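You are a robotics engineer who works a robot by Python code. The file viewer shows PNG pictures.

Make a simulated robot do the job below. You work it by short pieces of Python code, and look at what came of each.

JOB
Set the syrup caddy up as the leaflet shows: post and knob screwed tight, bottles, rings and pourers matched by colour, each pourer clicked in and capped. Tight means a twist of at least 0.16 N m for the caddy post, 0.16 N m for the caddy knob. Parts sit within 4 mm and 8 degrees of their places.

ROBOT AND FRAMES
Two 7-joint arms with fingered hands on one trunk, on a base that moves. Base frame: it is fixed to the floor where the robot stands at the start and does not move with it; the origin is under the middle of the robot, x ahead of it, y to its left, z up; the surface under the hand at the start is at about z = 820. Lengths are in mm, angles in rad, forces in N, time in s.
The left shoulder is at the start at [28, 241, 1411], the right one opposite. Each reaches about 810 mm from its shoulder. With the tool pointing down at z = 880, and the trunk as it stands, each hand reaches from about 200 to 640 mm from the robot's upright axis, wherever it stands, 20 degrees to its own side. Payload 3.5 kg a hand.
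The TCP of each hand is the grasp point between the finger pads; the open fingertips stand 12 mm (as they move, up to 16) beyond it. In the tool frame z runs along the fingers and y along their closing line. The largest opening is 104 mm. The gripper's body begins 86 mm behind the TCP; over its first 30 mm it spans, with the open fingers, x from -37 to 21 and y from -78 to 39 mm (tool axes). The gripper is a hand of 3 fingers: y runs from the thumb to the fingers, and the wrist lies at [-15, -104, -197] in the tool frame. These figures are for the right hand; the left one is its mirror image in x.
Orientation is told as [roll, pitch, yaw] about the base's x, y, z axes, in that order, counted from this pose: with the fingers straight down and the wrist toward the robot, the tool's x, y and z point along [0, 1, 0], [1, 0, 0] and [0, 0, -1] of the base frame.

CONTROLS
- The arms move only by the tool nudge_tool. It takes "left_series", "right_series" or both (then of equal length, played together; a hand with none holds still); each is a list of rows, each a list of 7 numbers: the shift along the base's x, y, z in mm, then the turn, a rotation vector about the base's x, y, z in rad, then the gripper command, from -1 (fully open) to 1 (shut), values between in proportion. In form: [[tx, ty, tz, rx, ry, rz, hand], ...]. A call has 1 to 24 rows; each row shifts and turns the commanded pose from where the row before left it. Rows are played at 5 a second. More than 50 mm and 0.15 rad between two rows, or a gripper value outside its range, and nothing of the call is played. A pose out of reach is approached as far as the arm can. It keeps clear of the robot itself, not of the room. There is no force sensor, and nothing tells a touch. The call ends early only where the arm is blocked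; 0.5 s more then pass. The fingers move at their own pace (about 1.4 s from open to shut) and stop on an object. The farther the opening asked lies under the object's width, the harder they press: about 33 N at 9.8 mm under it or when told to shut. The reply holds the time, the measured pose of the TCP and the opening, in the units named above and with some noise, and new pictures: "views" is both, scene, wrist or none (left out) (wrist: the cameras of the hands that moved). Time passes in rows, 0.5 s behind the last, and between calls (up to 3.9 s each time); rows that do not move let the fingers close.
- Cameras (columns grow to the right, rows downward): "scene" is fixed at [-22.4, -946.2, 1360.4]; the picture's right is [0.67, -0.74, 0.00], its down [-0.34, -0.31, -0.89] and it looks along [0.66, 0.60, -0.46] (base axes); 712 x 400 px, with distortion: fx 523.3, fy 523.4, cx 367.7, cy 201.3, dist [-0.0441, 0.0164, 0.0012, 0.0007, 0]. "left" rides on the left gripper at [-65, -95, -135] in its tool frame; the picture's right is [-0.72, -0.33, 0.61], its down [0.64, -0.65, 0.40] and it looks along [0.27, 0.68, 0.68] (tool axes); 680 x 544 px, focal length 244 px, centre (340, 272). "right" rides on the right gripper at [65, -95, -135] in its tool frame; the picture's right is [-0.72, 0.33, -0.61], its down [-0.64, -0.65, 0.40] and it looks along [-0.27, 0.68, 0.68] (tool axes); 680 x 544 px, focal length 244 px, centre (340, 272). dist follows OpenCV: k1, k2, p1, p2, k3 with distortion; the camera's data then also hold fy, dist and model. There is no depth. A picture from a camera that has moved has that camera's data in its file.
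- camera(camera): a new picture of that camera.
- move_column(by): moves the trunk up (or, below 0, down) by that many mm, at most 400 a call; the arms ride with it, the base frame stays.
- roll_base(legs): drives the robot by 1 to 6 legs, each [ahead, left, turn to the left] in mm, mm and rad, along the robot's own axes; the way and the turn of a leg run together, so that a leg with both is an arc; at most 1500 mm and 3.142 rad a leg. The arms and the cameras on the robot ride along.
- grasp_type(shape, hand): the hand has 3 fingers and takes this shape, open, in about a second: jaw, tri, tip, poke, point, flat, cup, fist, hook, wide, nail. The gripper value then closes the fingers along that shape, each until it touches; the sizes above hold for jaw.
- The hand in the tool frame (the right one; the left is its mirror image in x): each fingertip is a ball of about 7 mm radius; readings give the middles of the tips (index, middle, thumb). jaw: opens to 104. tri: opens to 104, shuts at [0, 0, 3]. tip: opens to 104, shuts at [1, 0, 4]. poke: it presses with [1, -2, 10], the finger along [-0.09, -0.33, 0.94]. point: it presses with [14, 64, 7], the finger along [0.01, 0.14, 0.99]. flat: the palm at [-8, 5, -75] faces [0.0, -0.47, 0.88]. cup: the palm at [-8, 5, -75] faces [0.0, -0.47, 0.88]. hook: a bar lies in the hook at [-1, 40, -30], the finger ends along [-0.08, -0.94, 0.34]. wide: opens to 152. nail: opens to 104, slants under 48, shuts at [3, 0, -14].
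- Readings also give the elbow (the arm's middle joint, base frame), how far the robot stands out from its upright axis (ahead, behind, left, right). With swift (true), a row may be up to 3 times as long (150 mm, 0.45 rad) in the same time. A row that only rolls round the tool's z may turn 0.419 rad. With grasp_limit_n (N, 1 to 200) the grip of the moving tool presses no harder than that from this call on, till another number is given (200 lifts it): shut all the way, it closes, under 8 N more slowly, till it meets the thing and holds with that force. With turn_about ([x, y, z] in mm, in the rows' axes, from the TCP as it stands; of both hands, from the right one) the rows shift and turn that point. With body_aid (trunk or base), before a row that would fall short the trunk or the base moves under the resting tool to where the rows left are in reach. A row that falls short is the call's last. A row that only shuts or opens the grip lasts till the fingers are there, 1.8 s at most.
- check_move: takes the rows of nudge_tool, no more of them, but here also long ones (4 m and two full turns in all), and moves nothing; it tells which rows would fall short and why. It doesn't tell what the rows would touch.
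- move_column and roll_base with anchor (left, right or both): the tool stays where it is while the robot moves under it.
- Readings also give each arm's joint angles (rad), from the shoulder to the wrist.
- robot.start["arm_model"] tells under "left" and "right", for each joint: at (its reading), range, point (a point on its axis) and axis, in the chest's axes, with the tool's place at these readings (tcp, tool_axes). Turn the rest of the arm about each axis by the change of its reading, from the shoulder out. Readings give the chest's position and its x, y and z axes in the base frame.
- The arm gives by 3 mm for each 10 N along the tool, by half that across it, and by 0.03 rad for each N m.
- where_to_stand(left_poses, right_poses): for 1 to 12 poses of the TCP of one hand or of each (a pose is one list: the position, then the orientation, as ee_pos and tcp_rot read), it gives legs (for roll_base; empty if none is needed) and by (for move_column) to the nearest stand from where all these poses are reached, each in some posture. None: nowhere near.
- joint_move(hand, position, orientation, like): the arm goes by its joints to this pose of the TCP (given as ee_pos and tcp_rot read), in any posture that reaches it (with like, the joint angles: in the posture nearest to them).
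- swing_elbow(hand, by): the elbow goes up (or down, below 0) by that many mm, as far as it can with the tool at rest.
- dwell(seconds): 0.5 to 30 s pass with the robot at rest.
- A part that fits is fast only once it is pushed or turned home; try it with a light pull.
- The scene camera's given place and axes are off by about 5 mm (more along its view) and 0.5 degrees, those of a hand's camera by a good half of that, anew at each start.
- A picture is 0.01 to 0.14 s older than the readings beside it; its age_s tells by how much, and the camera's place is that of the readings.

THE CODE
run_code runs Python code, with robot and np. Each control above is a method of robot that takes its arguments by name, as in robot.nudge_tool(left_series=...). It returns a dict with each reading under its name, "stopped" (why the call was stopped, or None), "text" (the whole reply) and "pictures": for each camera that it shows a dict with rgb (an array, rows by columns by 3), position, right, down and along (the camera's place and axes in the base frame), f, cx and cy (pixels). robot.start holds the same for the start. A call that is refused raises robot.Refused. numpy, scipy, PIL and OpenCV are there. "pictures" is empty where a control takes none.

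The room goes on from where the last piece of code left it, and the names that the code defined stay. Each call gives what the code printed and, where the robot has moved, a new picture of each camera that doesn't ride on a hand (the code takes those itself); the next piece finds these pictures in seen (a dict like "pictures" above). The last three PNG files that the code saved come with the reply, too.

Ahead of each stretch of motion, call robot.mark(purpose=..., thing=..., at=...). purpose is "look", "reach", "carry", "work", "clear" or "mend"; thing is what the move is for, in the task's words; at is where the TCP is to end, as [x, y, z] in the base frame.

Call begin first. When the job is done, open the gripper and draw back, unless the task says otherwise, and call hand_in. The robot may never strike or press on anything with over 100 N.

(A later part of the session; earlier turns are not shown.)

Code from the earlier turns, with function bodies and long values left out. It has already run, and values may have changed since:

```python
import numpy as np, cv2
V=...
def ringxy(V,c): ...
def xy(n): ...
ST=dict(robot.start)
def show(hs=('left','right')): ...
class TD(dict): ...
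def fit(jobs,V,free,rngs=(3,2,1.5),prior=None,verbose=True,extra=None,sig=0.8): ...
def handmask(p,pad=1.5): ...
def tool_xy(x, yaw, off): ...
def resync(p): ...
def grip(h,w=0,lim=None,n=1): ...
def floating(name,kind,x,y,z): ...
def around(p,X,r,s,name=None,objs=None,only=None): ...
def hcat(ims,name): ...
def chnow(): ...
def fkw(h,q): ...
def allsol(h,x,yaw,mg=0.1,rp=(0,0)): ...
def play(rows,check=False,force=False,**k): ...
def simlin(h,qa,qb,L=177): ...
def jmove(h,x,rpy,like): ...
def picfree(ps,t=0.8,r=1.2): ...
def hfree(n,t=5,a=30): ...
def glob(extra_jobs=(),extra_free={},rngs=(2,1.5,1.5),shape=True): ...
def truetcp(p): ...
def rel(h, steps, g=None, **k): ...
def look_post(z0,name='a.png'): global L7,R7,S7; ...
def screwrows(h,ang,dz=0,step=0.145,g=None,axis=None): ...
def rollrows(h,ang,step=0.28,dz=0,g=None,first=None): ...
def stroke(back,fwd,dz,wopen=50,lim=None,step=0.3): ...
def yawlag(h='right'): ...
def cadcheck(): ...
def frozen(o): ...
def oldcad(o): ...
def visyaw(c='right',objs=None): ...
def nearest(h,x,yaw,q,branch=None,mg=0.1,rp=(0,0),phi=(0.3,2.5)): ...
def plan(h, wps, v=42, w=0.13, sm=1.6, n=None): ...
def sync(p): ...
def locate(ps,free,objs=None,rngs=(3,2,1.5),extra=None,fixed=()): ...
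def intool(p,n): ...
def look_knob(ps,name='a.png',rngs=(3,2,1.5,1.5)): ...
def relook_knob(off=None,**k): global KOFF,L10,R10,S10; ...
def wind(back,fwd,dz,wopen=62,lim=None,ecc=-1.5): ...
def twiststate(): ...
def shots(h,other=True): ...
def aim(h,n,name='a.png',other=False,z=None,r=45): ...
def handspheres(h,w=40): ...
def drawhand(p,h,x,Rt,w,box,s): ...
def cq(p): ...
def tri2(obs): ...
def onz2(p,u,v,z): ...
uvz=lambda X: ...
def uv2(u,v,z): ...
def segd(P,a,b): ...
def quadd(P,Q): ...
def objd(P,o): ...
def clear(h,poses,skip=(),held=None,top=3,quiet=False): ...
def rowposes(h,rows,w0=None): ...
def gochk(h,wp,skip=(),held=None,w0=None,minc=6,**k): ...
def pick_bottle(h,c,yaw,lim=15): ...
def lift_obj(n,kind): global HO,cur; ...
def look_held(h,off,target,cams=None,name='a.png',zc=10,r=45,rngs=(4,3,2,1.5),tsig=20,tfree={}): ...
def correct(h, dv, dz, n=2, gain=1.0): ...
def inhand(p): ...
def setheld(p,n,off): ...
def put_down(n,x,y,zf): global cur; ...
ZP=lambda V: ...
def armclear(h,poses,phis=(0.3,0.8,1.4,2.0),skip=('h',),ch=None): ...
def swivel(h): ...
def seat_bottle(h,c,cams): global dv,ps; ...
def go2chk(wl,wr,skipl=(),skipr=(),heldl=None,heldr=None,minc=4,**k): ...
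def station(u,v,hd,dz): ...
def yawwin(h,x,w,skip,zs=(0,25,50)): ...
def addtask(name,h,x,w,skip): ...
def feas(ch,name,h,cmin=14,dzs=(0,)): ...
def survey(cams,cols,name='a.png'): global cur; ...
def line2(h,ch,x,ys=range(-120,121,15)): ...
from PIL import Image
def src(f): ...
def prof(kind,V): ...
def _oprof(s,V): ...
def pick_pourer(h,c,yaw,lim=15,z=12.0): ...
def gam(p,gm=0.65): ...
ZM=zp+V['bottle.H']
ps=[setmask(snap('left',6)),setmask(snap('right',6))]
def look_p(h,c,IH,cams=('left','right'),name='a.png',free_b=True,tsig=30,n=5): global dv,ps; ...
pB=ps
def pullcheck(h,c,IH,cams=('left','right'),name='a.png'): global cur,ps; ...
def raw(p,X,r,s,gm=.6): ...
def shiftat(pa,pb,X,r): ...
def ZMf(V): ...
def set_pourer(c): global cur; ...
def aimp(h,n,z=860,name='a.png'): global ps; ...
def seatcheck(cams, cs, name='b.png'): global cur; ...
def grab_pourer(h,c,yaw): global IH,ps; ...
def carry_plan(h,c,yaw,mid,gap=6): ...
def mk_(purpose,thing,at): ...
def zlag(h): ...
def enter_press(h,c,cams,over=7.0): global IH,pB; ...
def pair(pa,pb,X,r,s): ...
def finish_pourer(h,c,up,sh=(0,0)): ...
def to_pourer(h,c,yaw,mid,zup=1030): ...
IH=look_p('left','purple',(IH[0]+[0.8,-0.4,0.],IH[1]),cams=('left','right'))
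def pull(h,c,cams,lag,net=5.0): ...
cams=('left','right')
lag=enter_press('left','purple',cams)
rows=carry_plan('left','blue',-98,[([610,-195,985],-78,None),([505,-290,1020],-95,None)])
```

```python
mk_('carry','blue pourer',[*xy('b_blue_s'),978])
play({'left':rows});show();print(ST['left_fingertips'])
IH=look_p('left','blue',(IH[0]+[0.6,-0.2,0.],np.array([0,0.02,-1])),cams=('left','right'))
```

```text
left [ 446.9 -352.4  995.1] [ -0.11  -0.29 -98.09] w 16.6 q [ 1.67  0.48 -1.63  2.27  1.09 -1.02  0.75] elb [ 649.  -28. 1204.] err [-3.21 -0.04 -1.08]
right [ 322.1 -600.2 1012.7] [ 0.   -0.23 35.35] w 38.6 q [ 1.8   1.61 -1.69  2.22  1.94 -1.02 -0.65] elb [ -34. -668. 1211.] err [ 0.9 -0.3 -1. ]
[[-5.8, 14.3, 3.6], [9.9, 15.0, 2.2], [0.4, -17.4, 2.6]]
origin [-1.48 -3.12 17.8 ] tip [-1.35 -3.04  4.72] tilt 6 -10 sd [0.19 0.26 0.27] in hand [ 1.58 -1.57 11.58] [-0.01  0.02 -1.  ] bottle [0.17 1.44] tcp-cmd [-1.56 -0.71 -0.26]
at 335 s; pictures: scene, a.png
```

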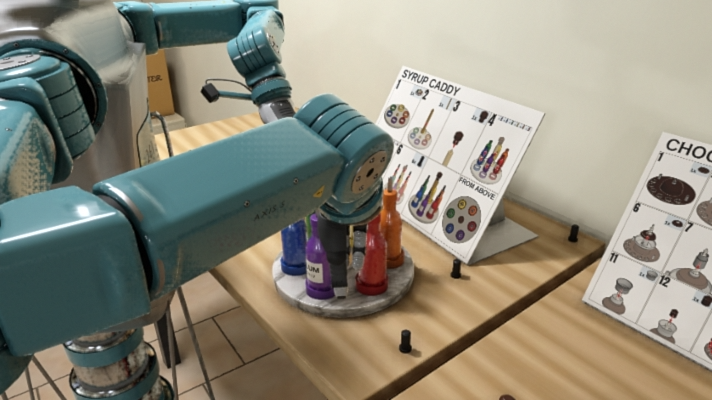

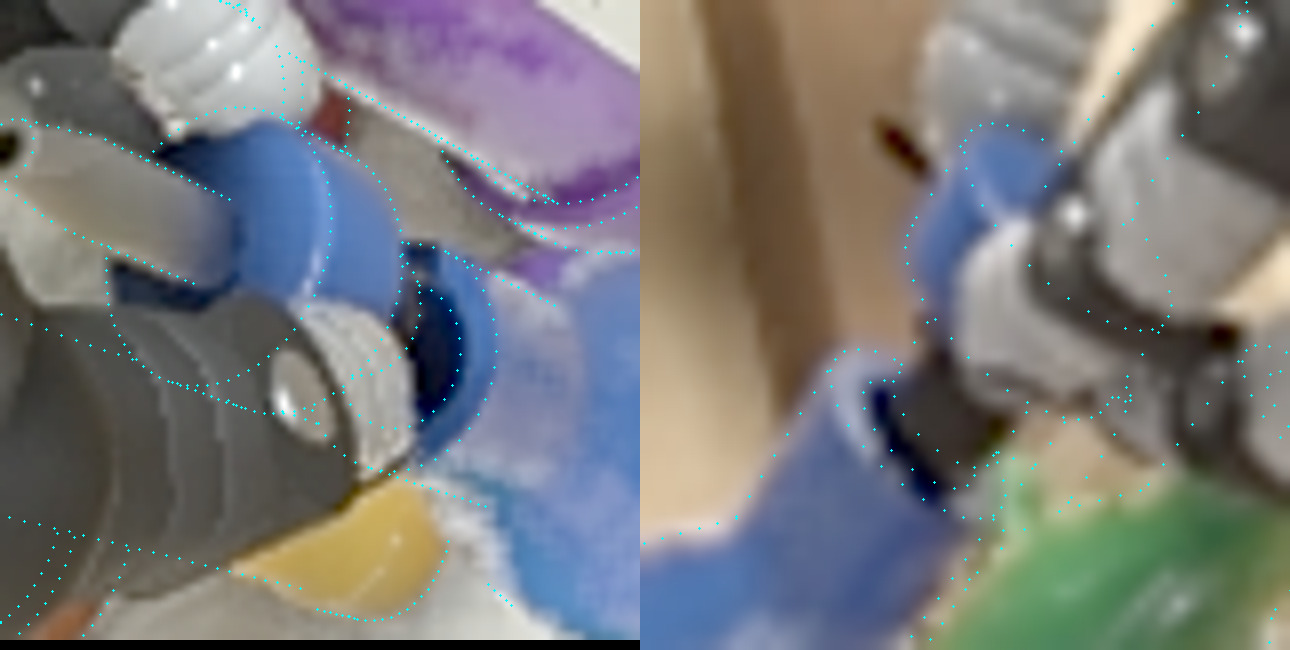

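```python
lag=enter_press('left','blue',cams)
if lag: pull('left','blue',cams,lag)
show()
```

```text
origin [-0.03  0.39  7.62] tip [-0.04  0.79 -5.46] tilt 31 1 sd [0.21 0.34 0.31] in hand [ 1.34 -1.74 11.47] [ 0.    0.04 -1.  ] bottle [0.3  1.59] tcp-cmd [-1.33 -0.44 -1.28]
entry lag -0.2
press lag 8.1 [[-6.5, 12.9, 4.6], [11.1, 13.7, 3.7], [-2.0, -16.6, 2.6]]
origin [-0.33  0.72  0.29] tip [ -0.28   1.05 -12.78] tilt 25 -3 sd [0.24 0.39 0.36] in hand [ 1.56 -2.37  9.84] [-0.01  0.04 -1.  ] bottle [0.54 0.72] tcp-cmd [-1.64 -1.54  5.61]
pourer up 6.6(0.3) bottle up 5.4(0.5) bottle xy [-0.38 -0.5 ] tilt -32 13 in hand [ 1.98 -2.65 11.36]
left [ 450.1 -347.   984.6] [ -0.46  -0.23 -98.09] w 17.0 q [ 1.64  0.5  -1.64  2.28  1.06 -1.    0.74] elb [ 650.  -23. 1196.] err [-1.57  2.19 -1.1 ]
right [ 322.1 -600.3 1012.8] [ 0.   -0.23 35.35] w 38.6 q [ 1.8   1.61 -1.69  2.22  1.94 -1.02 -0.65] elb [ -34. -668. 1211.] err [ 0.9 -0.4 -0.9]
at 339 s; pictures: scene, a.png, b.png, c.png
```

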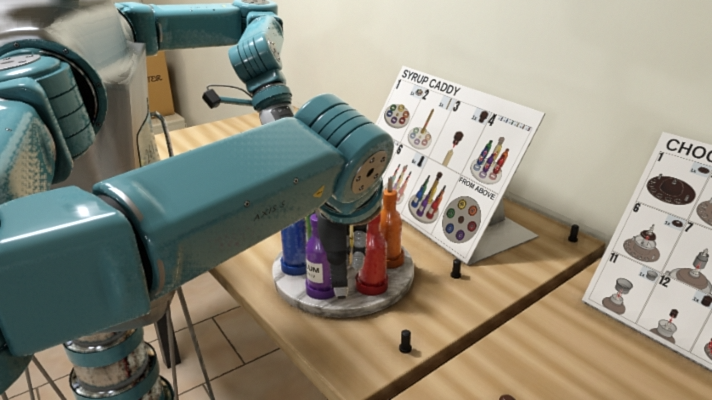

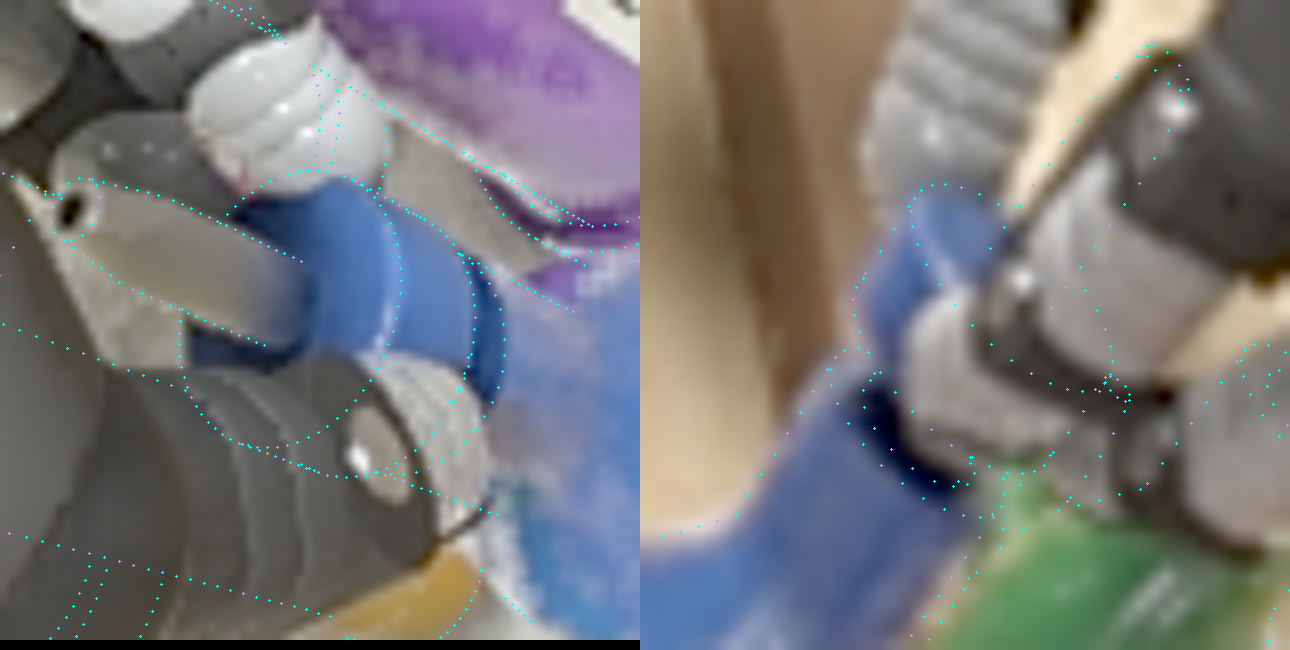

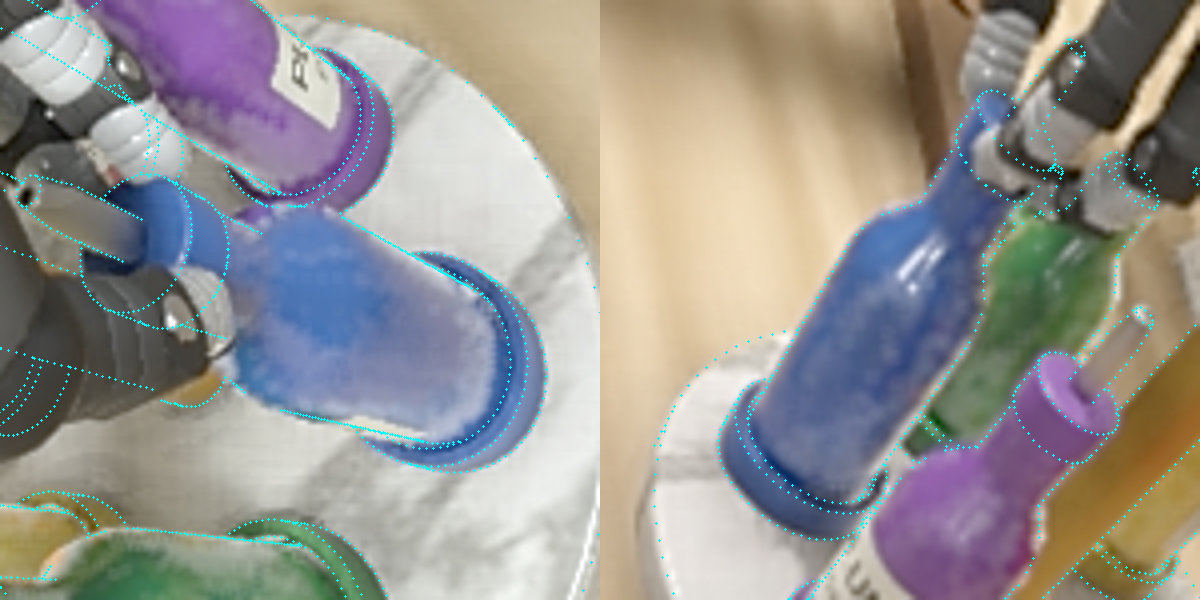

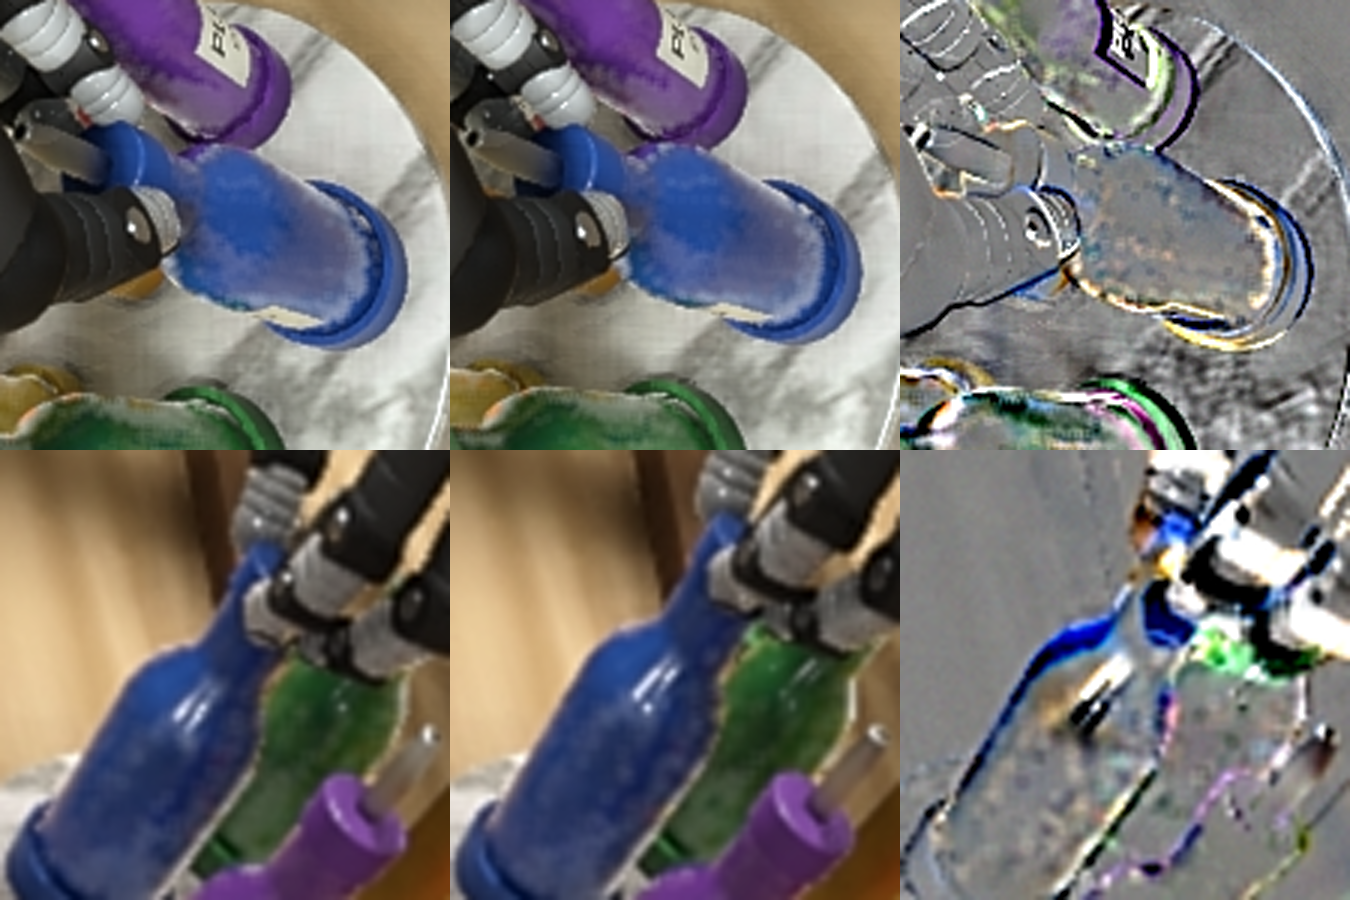

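```python
finish_pourer('left','blue',6.2,(0,-1.0));V['b_blue_s.x'],V['b_blue_s.y']=ringxy(V,'blue')+[-0.3,-0.5]
to_pourer('left','green',-50,[([505,-290,1028],-88,44),([600,-232,975],-62,46)])
pp=seatcheck(['right'],['blue'])
```

```text
clear: [('ps_blue', 14.2, [455.0, -346.0, 1017.0]), ('knob', 17.6, [470.0, -329.0, 1027.0]), ('p_green', 17.8, [621.0, -207.0, 882.0]), ('board', 25.5, [621.0, -207.0, 882.0]), ('post', 31.4, [470.0, -329.0, 1027.0])]
{0.3: ('c1', 83), 0.8: ('p_yellow', 107), 1.4: ('knob', 119), 2.0: ('knob', 119)}
left [ 619.  -205.4  880.8] [ -0.11   0.06 -50.08] w 44.9 q [ 1.38  1.06 -1.76  2.33  0.52 -1.04  1.22] elb [ 618.  150. 1150.] err [-1.91  1.22 -1.2 ]
right [ 322.1 -600.2 1012.8] [ 0.   -0.23 35.35] w 38.6 q [ 1.8   1.61 -1.68  2.22  1.94 -1.03 -0.65] elb [ -31. -667. 1208.] err [ 0.9 -0.3 -0.9]
p_green [ 620.98 -204.19] tcp [ 620.49 -204.9   881.23] vs reading [1.49 0.5  0.43]
blue bottle [-0.8 -0.2] pourer z 0.4(0.5) tilt -4 -7
at 345 s; pictures: scene, a.png, b.png
```

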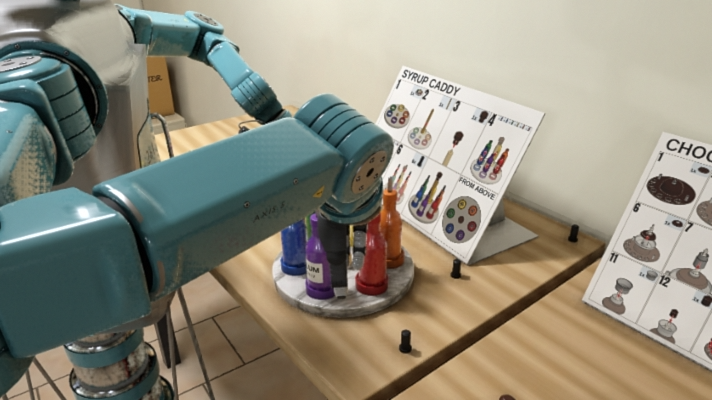

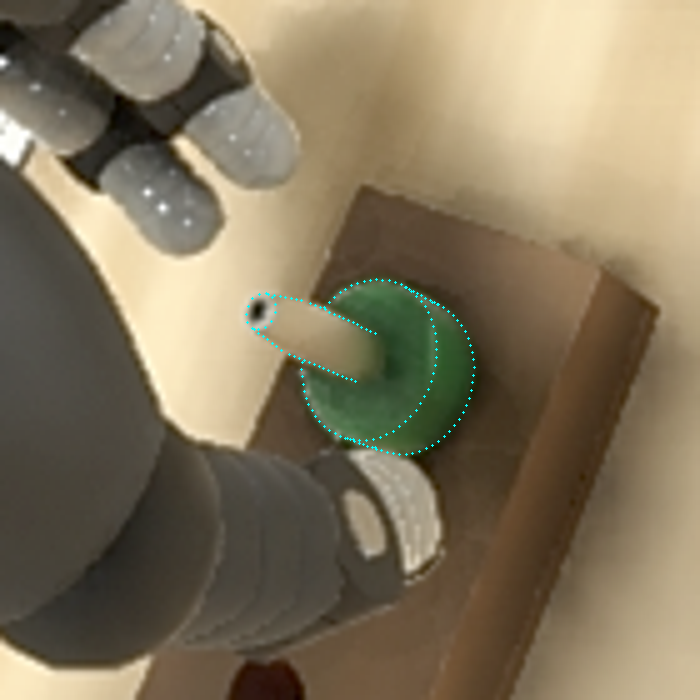

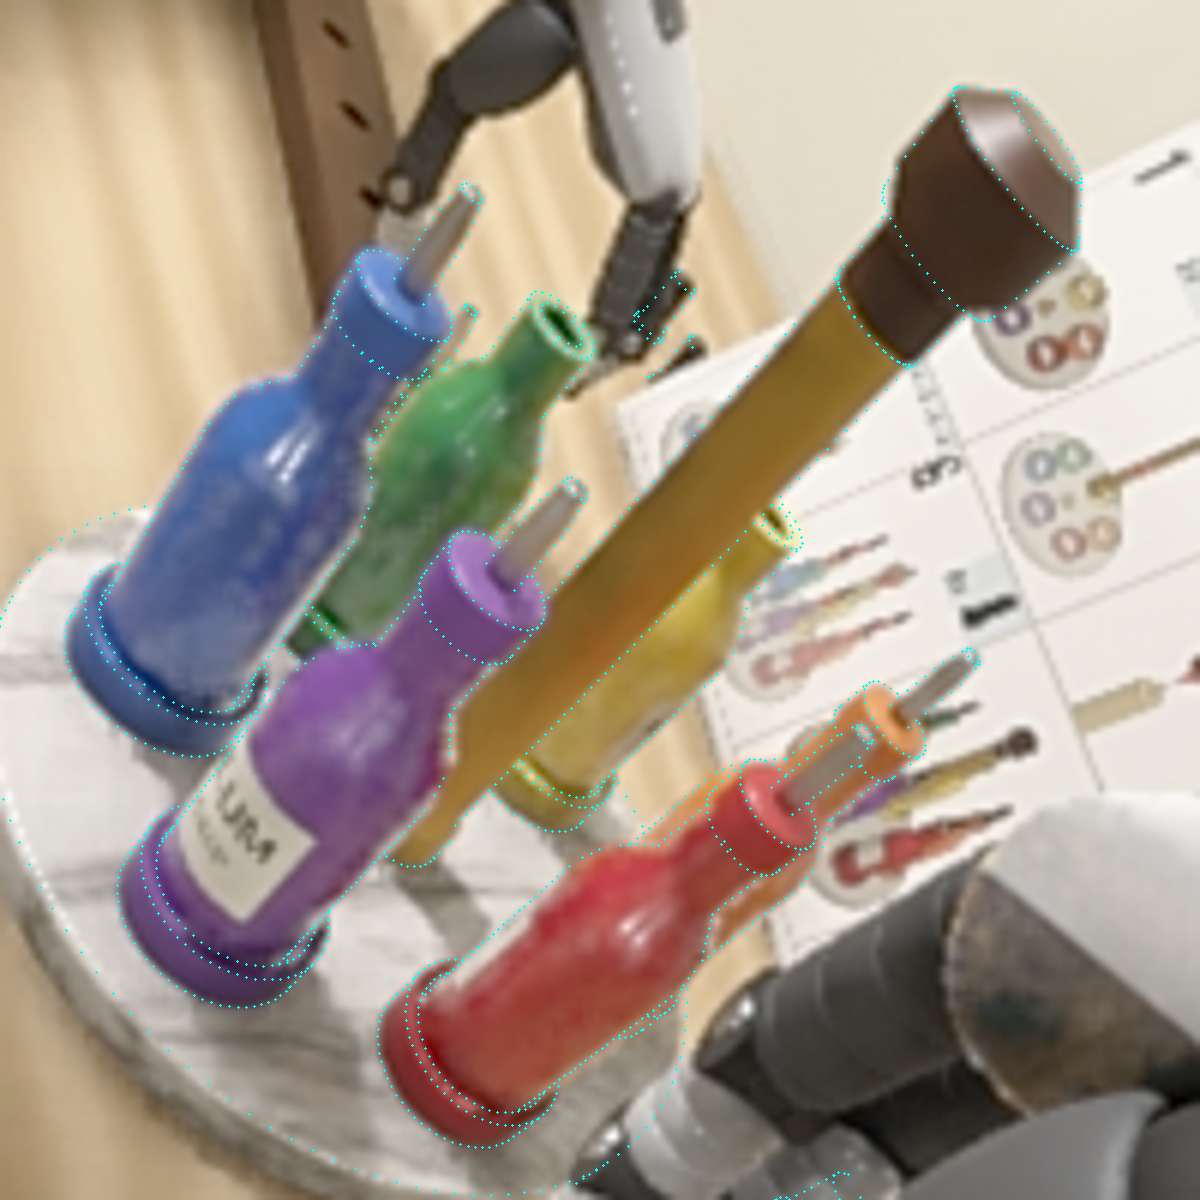

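```python
V['b_green_s.x'],V['b_green_s.y']=ringxy(V,'green')+[0.9,1.3]
grab_pourer('left','green',-50)
rows=carry_plan('left','green',-50,[([590,-248,1000],-50,None,36),([548,-300,1018],-50,None,32)])
```

```text
clear: [('table', 25.6, [620.0, -206.0, 857.0]), ('plate', 78.7, [620.0, -206.0, 857.0]), ('b_green_s', 101.2, [620.0, -206.0, 857.0])]
17.3 [[-5.6, 14.1, 3.6], [10.6, 14.6, 3.4], [-0.4, -16.8, 2.7]]
left [ 619.1 -205.2  856.8] [ -0.11   0.06 -50.08] w 17.3 q [ 1.31  1.04 -1.77  2.28  0.44 -1.01  1.25] elb [ 616.  148. 1140.] err [-1.38  0.72 -0.16]
right [ 322.1 -600.3 1012.7] [ 0.   -0.23 35.35] w 38.6 q [ 1.8   1.61 -1.68  2.22  1.94 -1.03 -0.65] elb [ -31. -667. 1208.] err [ 0.9 -0.4 -1. ]
in tool [ 1.69 -1.72 10.44] [ 0.38 -0.22 -0.75]
12 rows; first [[0.0, 0.0, 2.7], [0.0, 0.0, 15.1], [-0.1, -0.1, 36.5], [-4.1, -5.6, 62.2], [-13.3, -18.0, 91.6]]
clear: [('board', 17.2, [621.0, -206.0, 893.0]), ('knob', 25.2, [529.0, -324.0, 996.0]), ('post', 34.9, [529.0, -324.0, 996.0]), ('table', 42.4, [621.0, -206.0, 893.0]), ('b_yellow_s', 50.3, [529.0, -324.0, 996.0]), ('ps_blue', 58.7, [529.0, -324.0, 996.0])]
every row is in reach
left fingertips at the last pose, as now bent (base frame): [[532.0, -339.0, 993.0], [546.0, -329.0, 993.0], [517.0, -312.0, 994.0]]
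{0.3: ('c1', 82), 0.8: ('p_yellow', 105), 1.4: ('knob', 140), 2.0: ('knob', 140)}
at 348 s; pictures: scene, a.png
```

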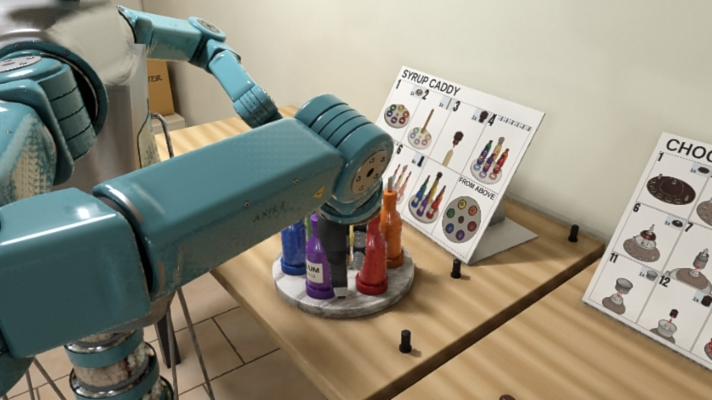

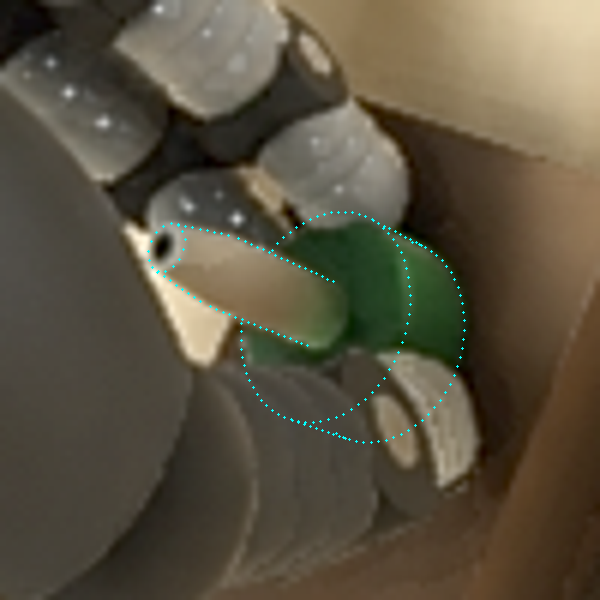

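```python
mk_('carry','green pourer',[*xy('b_green_s'),978])
play({'left':rows});show();print(ST['left_fingertips'])
IH=look_p('left','green',(IH[0]+[0.6,-0.2,0.4],np.array([0,0.02,-1])),cams=('left','right'))
```

```text
left [ 526.3 -324.9  995.7] [ -0.11   0.06 -50.08] w 17.0 q [ 1.64  0.51 -1.58  2.34  0.87 -1.53  1.51] elb [ 653.  -19. 1196.] err [-2.86 -0.93 -0.25]
right [ 322.1 -600.3 1012.7] [ 0.   -0.23 35.35] w 38.6 q [ 1.81  1.61 -1.68  2.22  1.94 -1.03 -0.64] elb [ -33. -666. 1208.] err [ 0.9 -0.4 -1. ]
[[-5.6, 14.1, 3.6], [10.6, 14.6, 3.4], [-1.0, -16.7, 2.9]]
origin [-0.07  0.5  18.38] tip [-0.47  0.55  5.31] tilt 4 31 sd [0.28 0.2  0.34] in hand [ 2.12 -1.63 11.39] [ 0.02  0.03 -1.  ] bottle [0.24 0.21] tcp-cmd [-0.82 -0.12  0.35]
at 351 s; pictures: scene, a.png
```

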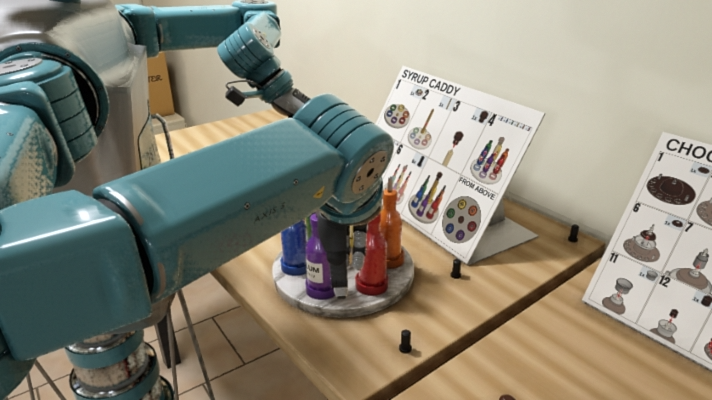

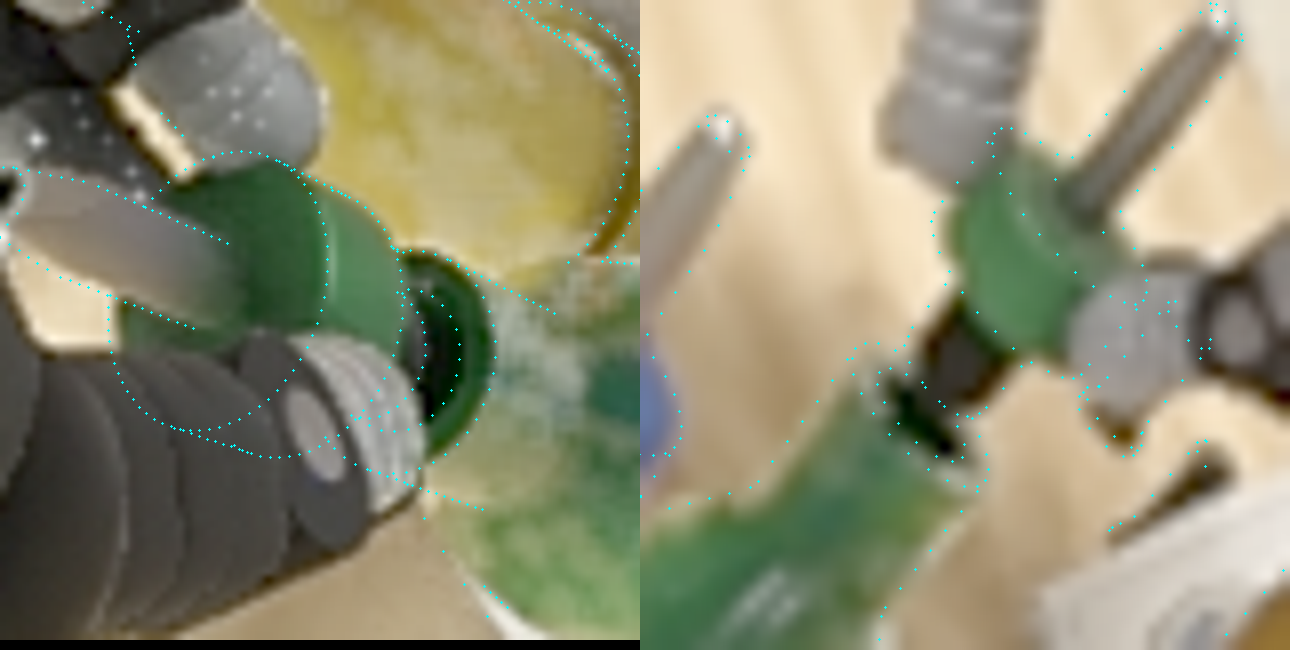

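```python
lag=enter_press('left','green',cams)
if lag: pull('left','green',cams,lag,4.5)
show()
```

```text
origin [0.46 0.39 8.58] tip [ 0.37  0.2  -4.5 ] tilt -15 6 sd [0.38 0.23 0.36] in hand [ 1.95 -1.55 11.57] [ 0.03  0.01 -1.  ] bottle [-0.07  0.75] tcp-cmd [-0.62  0.99  0.61]
entry lag 1.8
press lag 4.7 [[-6.3, 12.5, 3.9], [11.0, 14.1, 3.3], [-1.0, -16.7, 2.9]]
origin [ 3.1  -0.82 -0.97] tip [  2.94  -1.04 -14.05] tilt -17 13 sd [0.43 0.27 0.43] in hand [ 2.5  -1.45 10.34] [ 0.03  0.02 -1.  ] bottle [-1.55  0.48] tcp-cmd [ 0.05 -0.73  6.61]
pourer up 1.9(0.4) bottle up 0.9(0.7) bottle xy [-1.86 -0.12] tilt -6 11 in hand [ 2.31 -1.6  11.7 ]
left [ 527.5 -325.2  981.3] [  0.97  -0.92 -49.9 ] w 17.1 q [ 1.62  0.5  -1.64  2.34  0.79 -1.52  1.53] elb [ 651.  -21. 1185.] err [-1.46 -0.76  1.34]
right [ 323.  -601.  1013.2] [ 0.   -0.23 35.35] w 38.6 q [ 1.81  1.61 -1.68  2.22  1.94 -1.03 -0.64] elb [ -32. -665. 1208.] err [ 1.8 -1.1 -0.5]
at 355 s; pictures: scene, a.png, b.png, c.png
```

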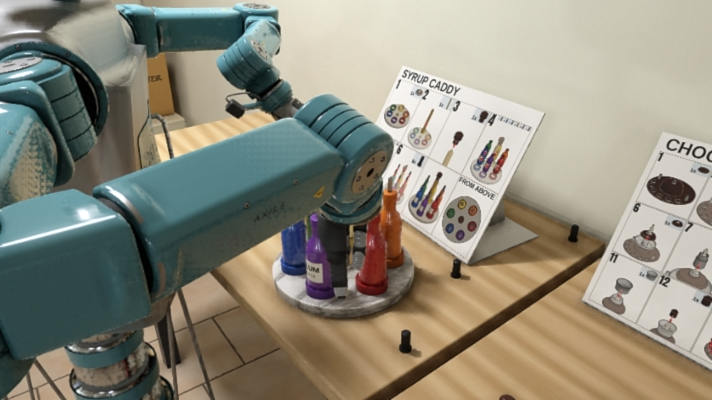

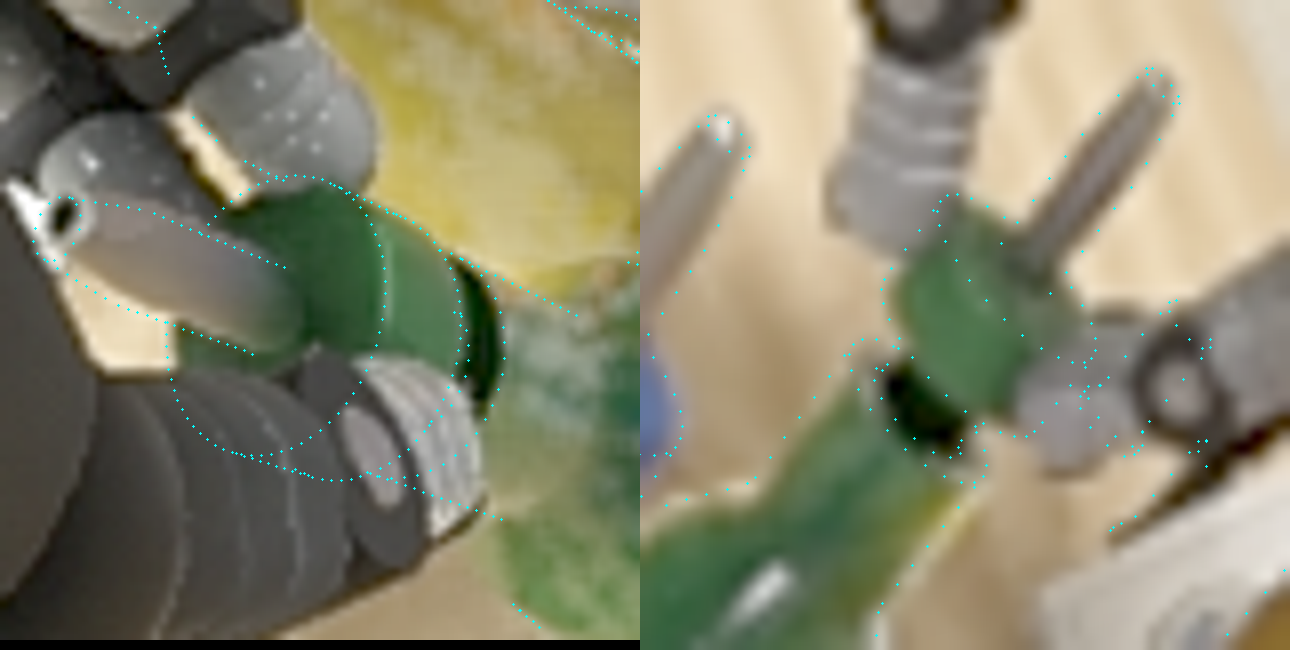

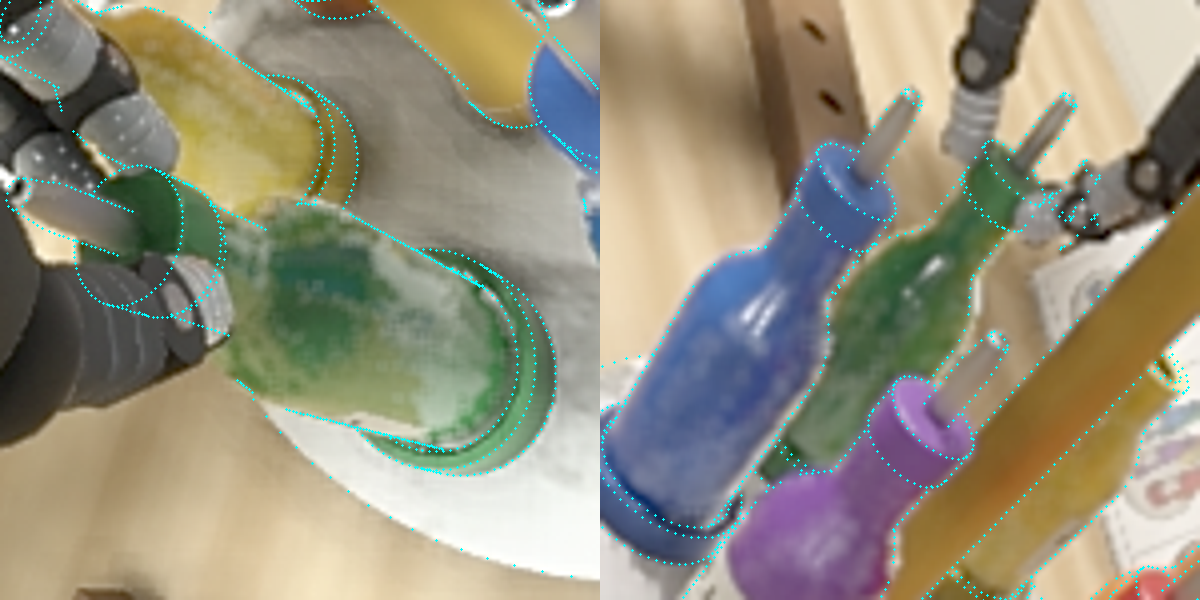

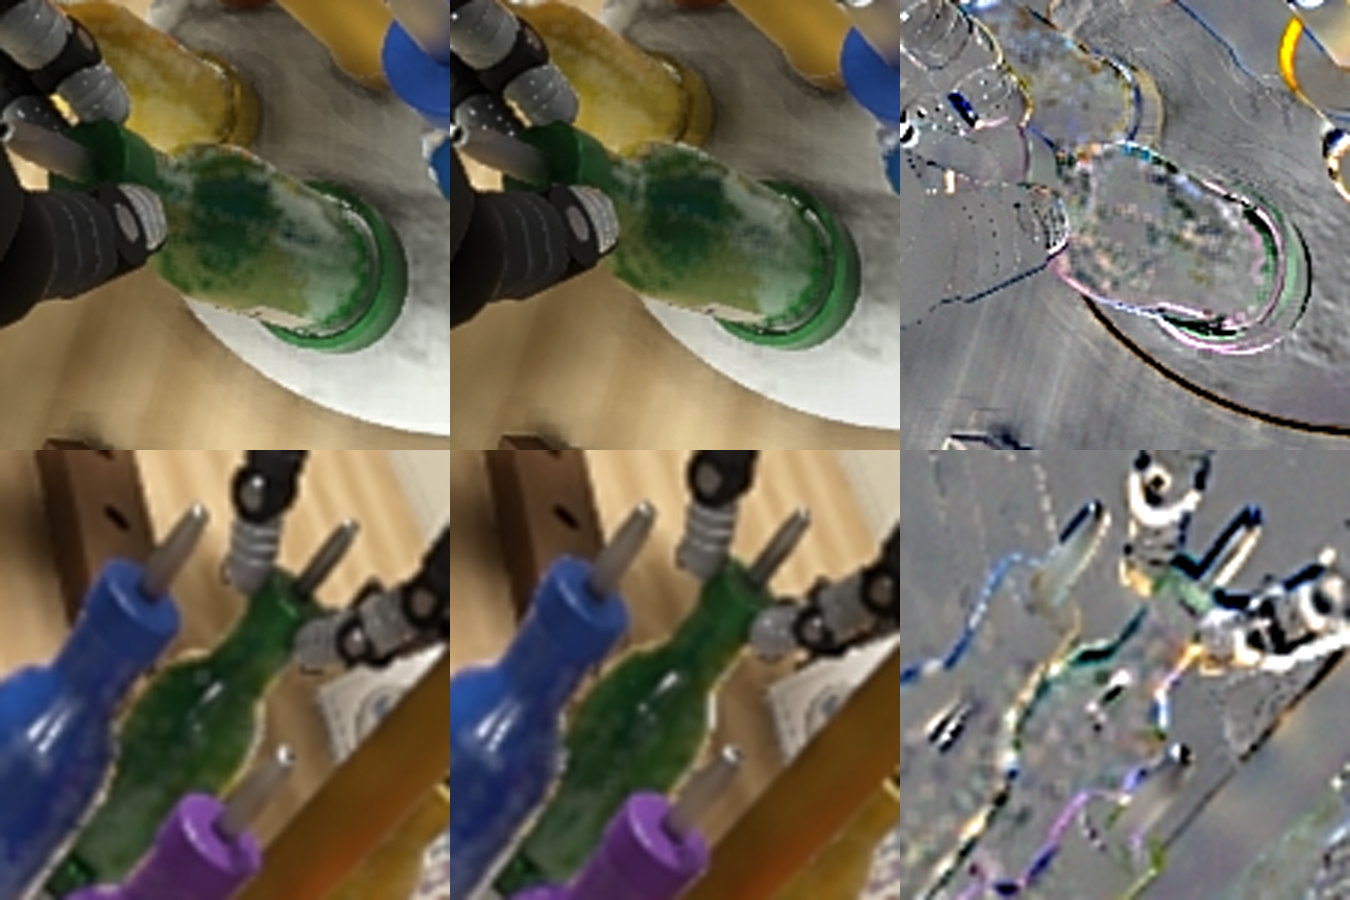

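```python
rel('left',[(0,0,1.7),(0,0,1.7)]);show()
pullcheck('left','green',(IH[0]+[0,0,1.3],IH[1]),cams,name='b.png');B0=np.r_[xy('b_green_s'),0]
Image.fromarray(np.vstack([pair(pB[0],ps[0],B0+[0,0,ZM-50],75,3),pair(pB[-1],ps[-1],B0+[0,0,ZM-25],45,5)])).save('c.png')
```

```text
left [ 528.6 -324.3  984.5] [  0.97  -0.92 -49.9 ] w 17.1 q [ 1.63  0.5  -1.63  2.35  0.81 -1.53  1.53] elb [ 651.  -22. 1190.] err [-0.36  0.14  1.14]
right [ 323.  -600.9 1013.1] [ 0.   -0.23 35.35] w 38.6 q [ 1.81  1.61 -1.68  2.22  1.94 -1.03 -0.64] elb [ -32. -665. 1208.] err [ 1.8 -1.  -0.6]
pourer up 5.4(0.4) bottle up 3.0(0.6) bottle xy [-1.64  0.2 ] tilt -8 19 in hand [ 2.4  -1.43 11.82]
at 356 s; pictures: scene, b.png, c.png
```

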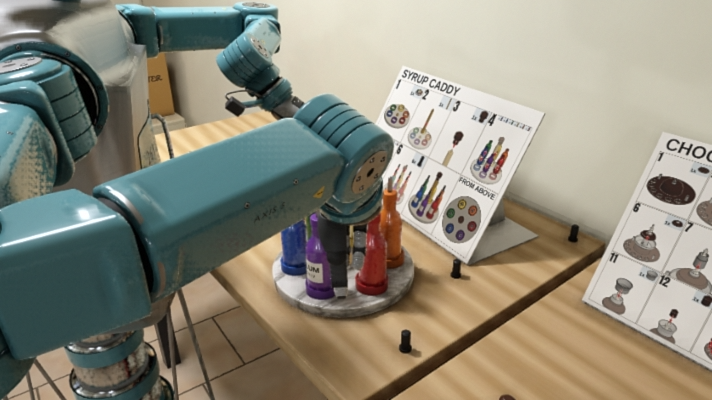

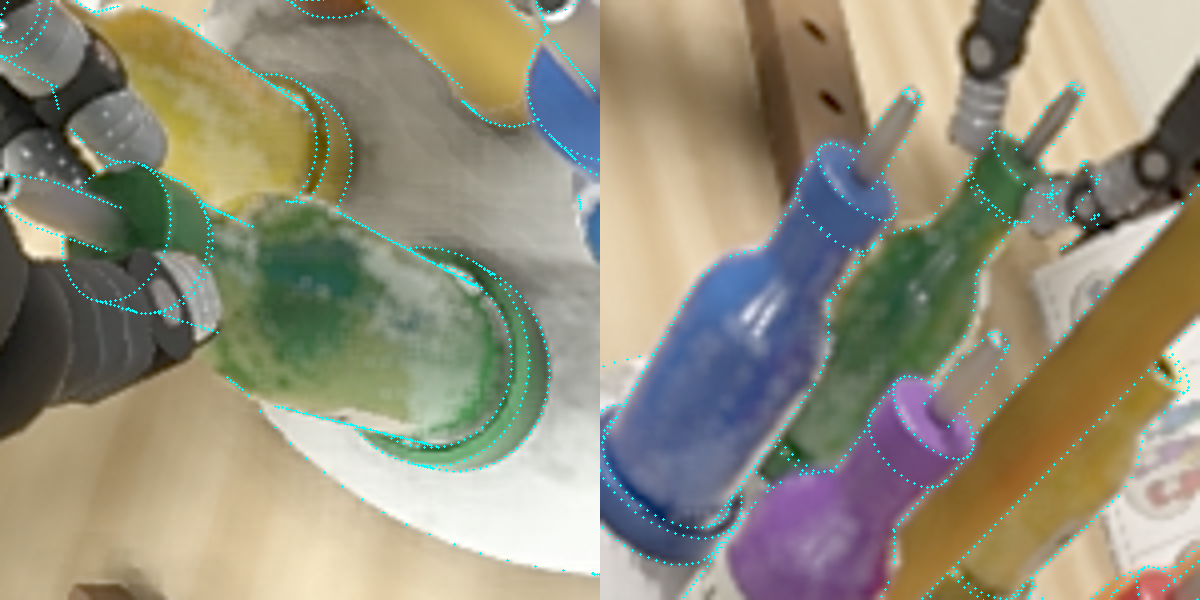

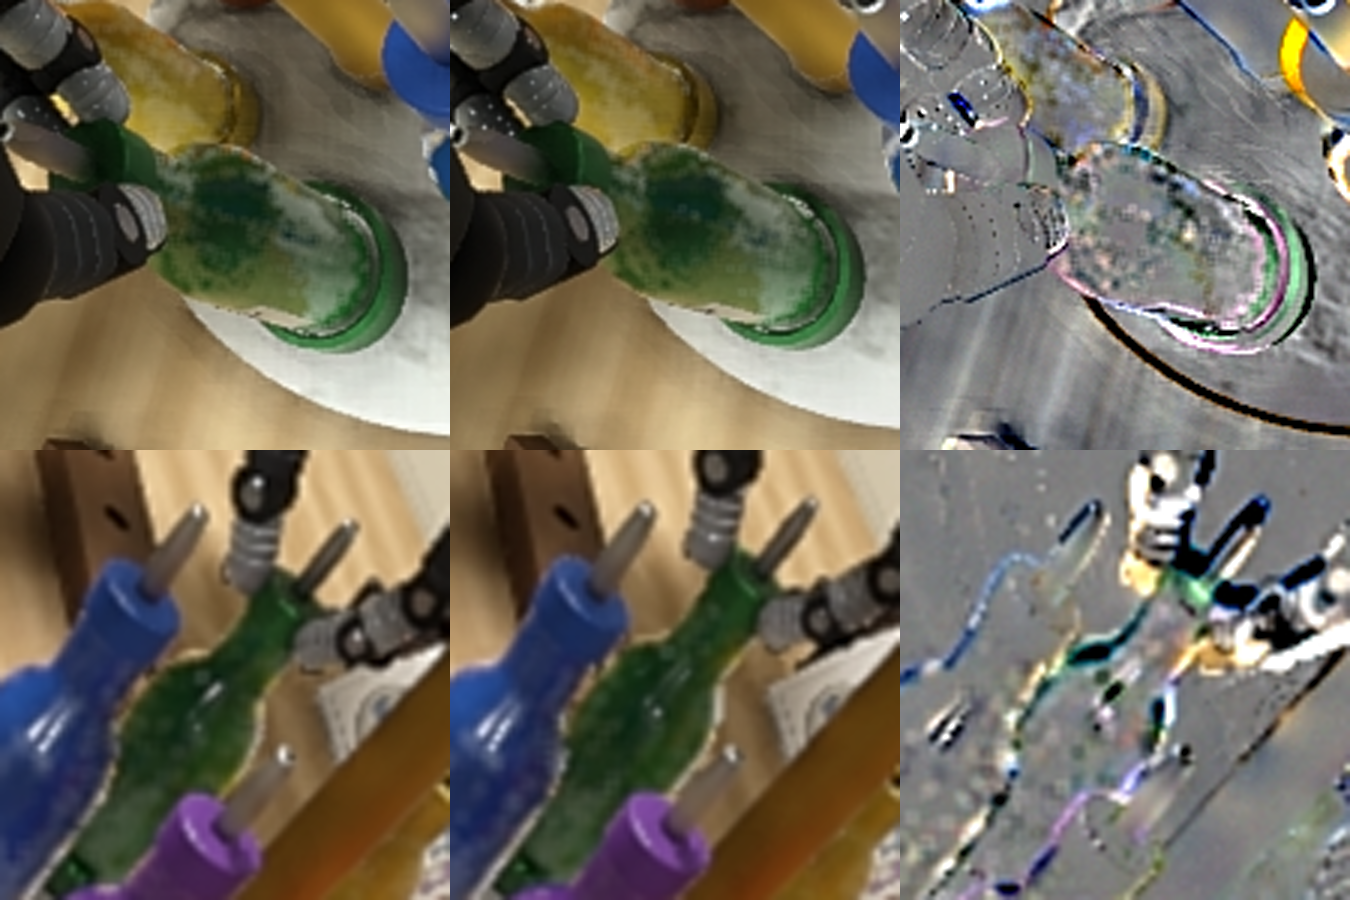

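```python
finish_pourer('left','green',5.9,(0.5,0));V['b_green_s.x'],V['b_green_s.y']=ringxy(V,'green')+[-0.5,0.3]
to_pourer('left','yellow',-40,[([610,-225,1015],-50,44),([675,-60,960],-44,46)])
pp=seatcheck(['right'],['green'])
```

```text
clear: [('ps_green', 17.3, [533.0, -320.0, 1016.0]), ('p_yellow', 17.8, [696.0, 58.0, 882.0]), ('board', 25.5, [696.0, 58.0, 882.0]), ('knob', 30.2, [533.0, -320.0, 1016.0]), ('post', 41.2, [533.0, -320.0, 1016.0])]
{0.3: ('c1', 80), 0.8: ('board', 104), 1.4: ('knob', 131), 2.0: ('knob', 131)}
left [694.6  57.6 881. ] [ -0.29  -0.11 -39.88] w 45.6 q [ 1.42  1.87 -1.87  2.15  1.07 -0.43  0.36] elb [ 449.  302. 1222.] err [-1.1 -0.5 -1. ]
right [ 323.  -600.9 1013.2] [ 0.   -0.23 35.35] w 38.6 q [ 1.8   1.61 -1.69  2.22  1.94 -1.02 -0.65] elb [ -34. -667. 1211.] err [ 1.8 -1.  -0.5]
p_yellow [695.69  60.85] tcp [695.89  58.33 881.81] vs reading [1.29 0.73 0.81]
green bottle [-0.4  0.1] pourer z -0.1(0.5) tilt 1 7
at 362 s; pictures: scene, a.png, b.png
```

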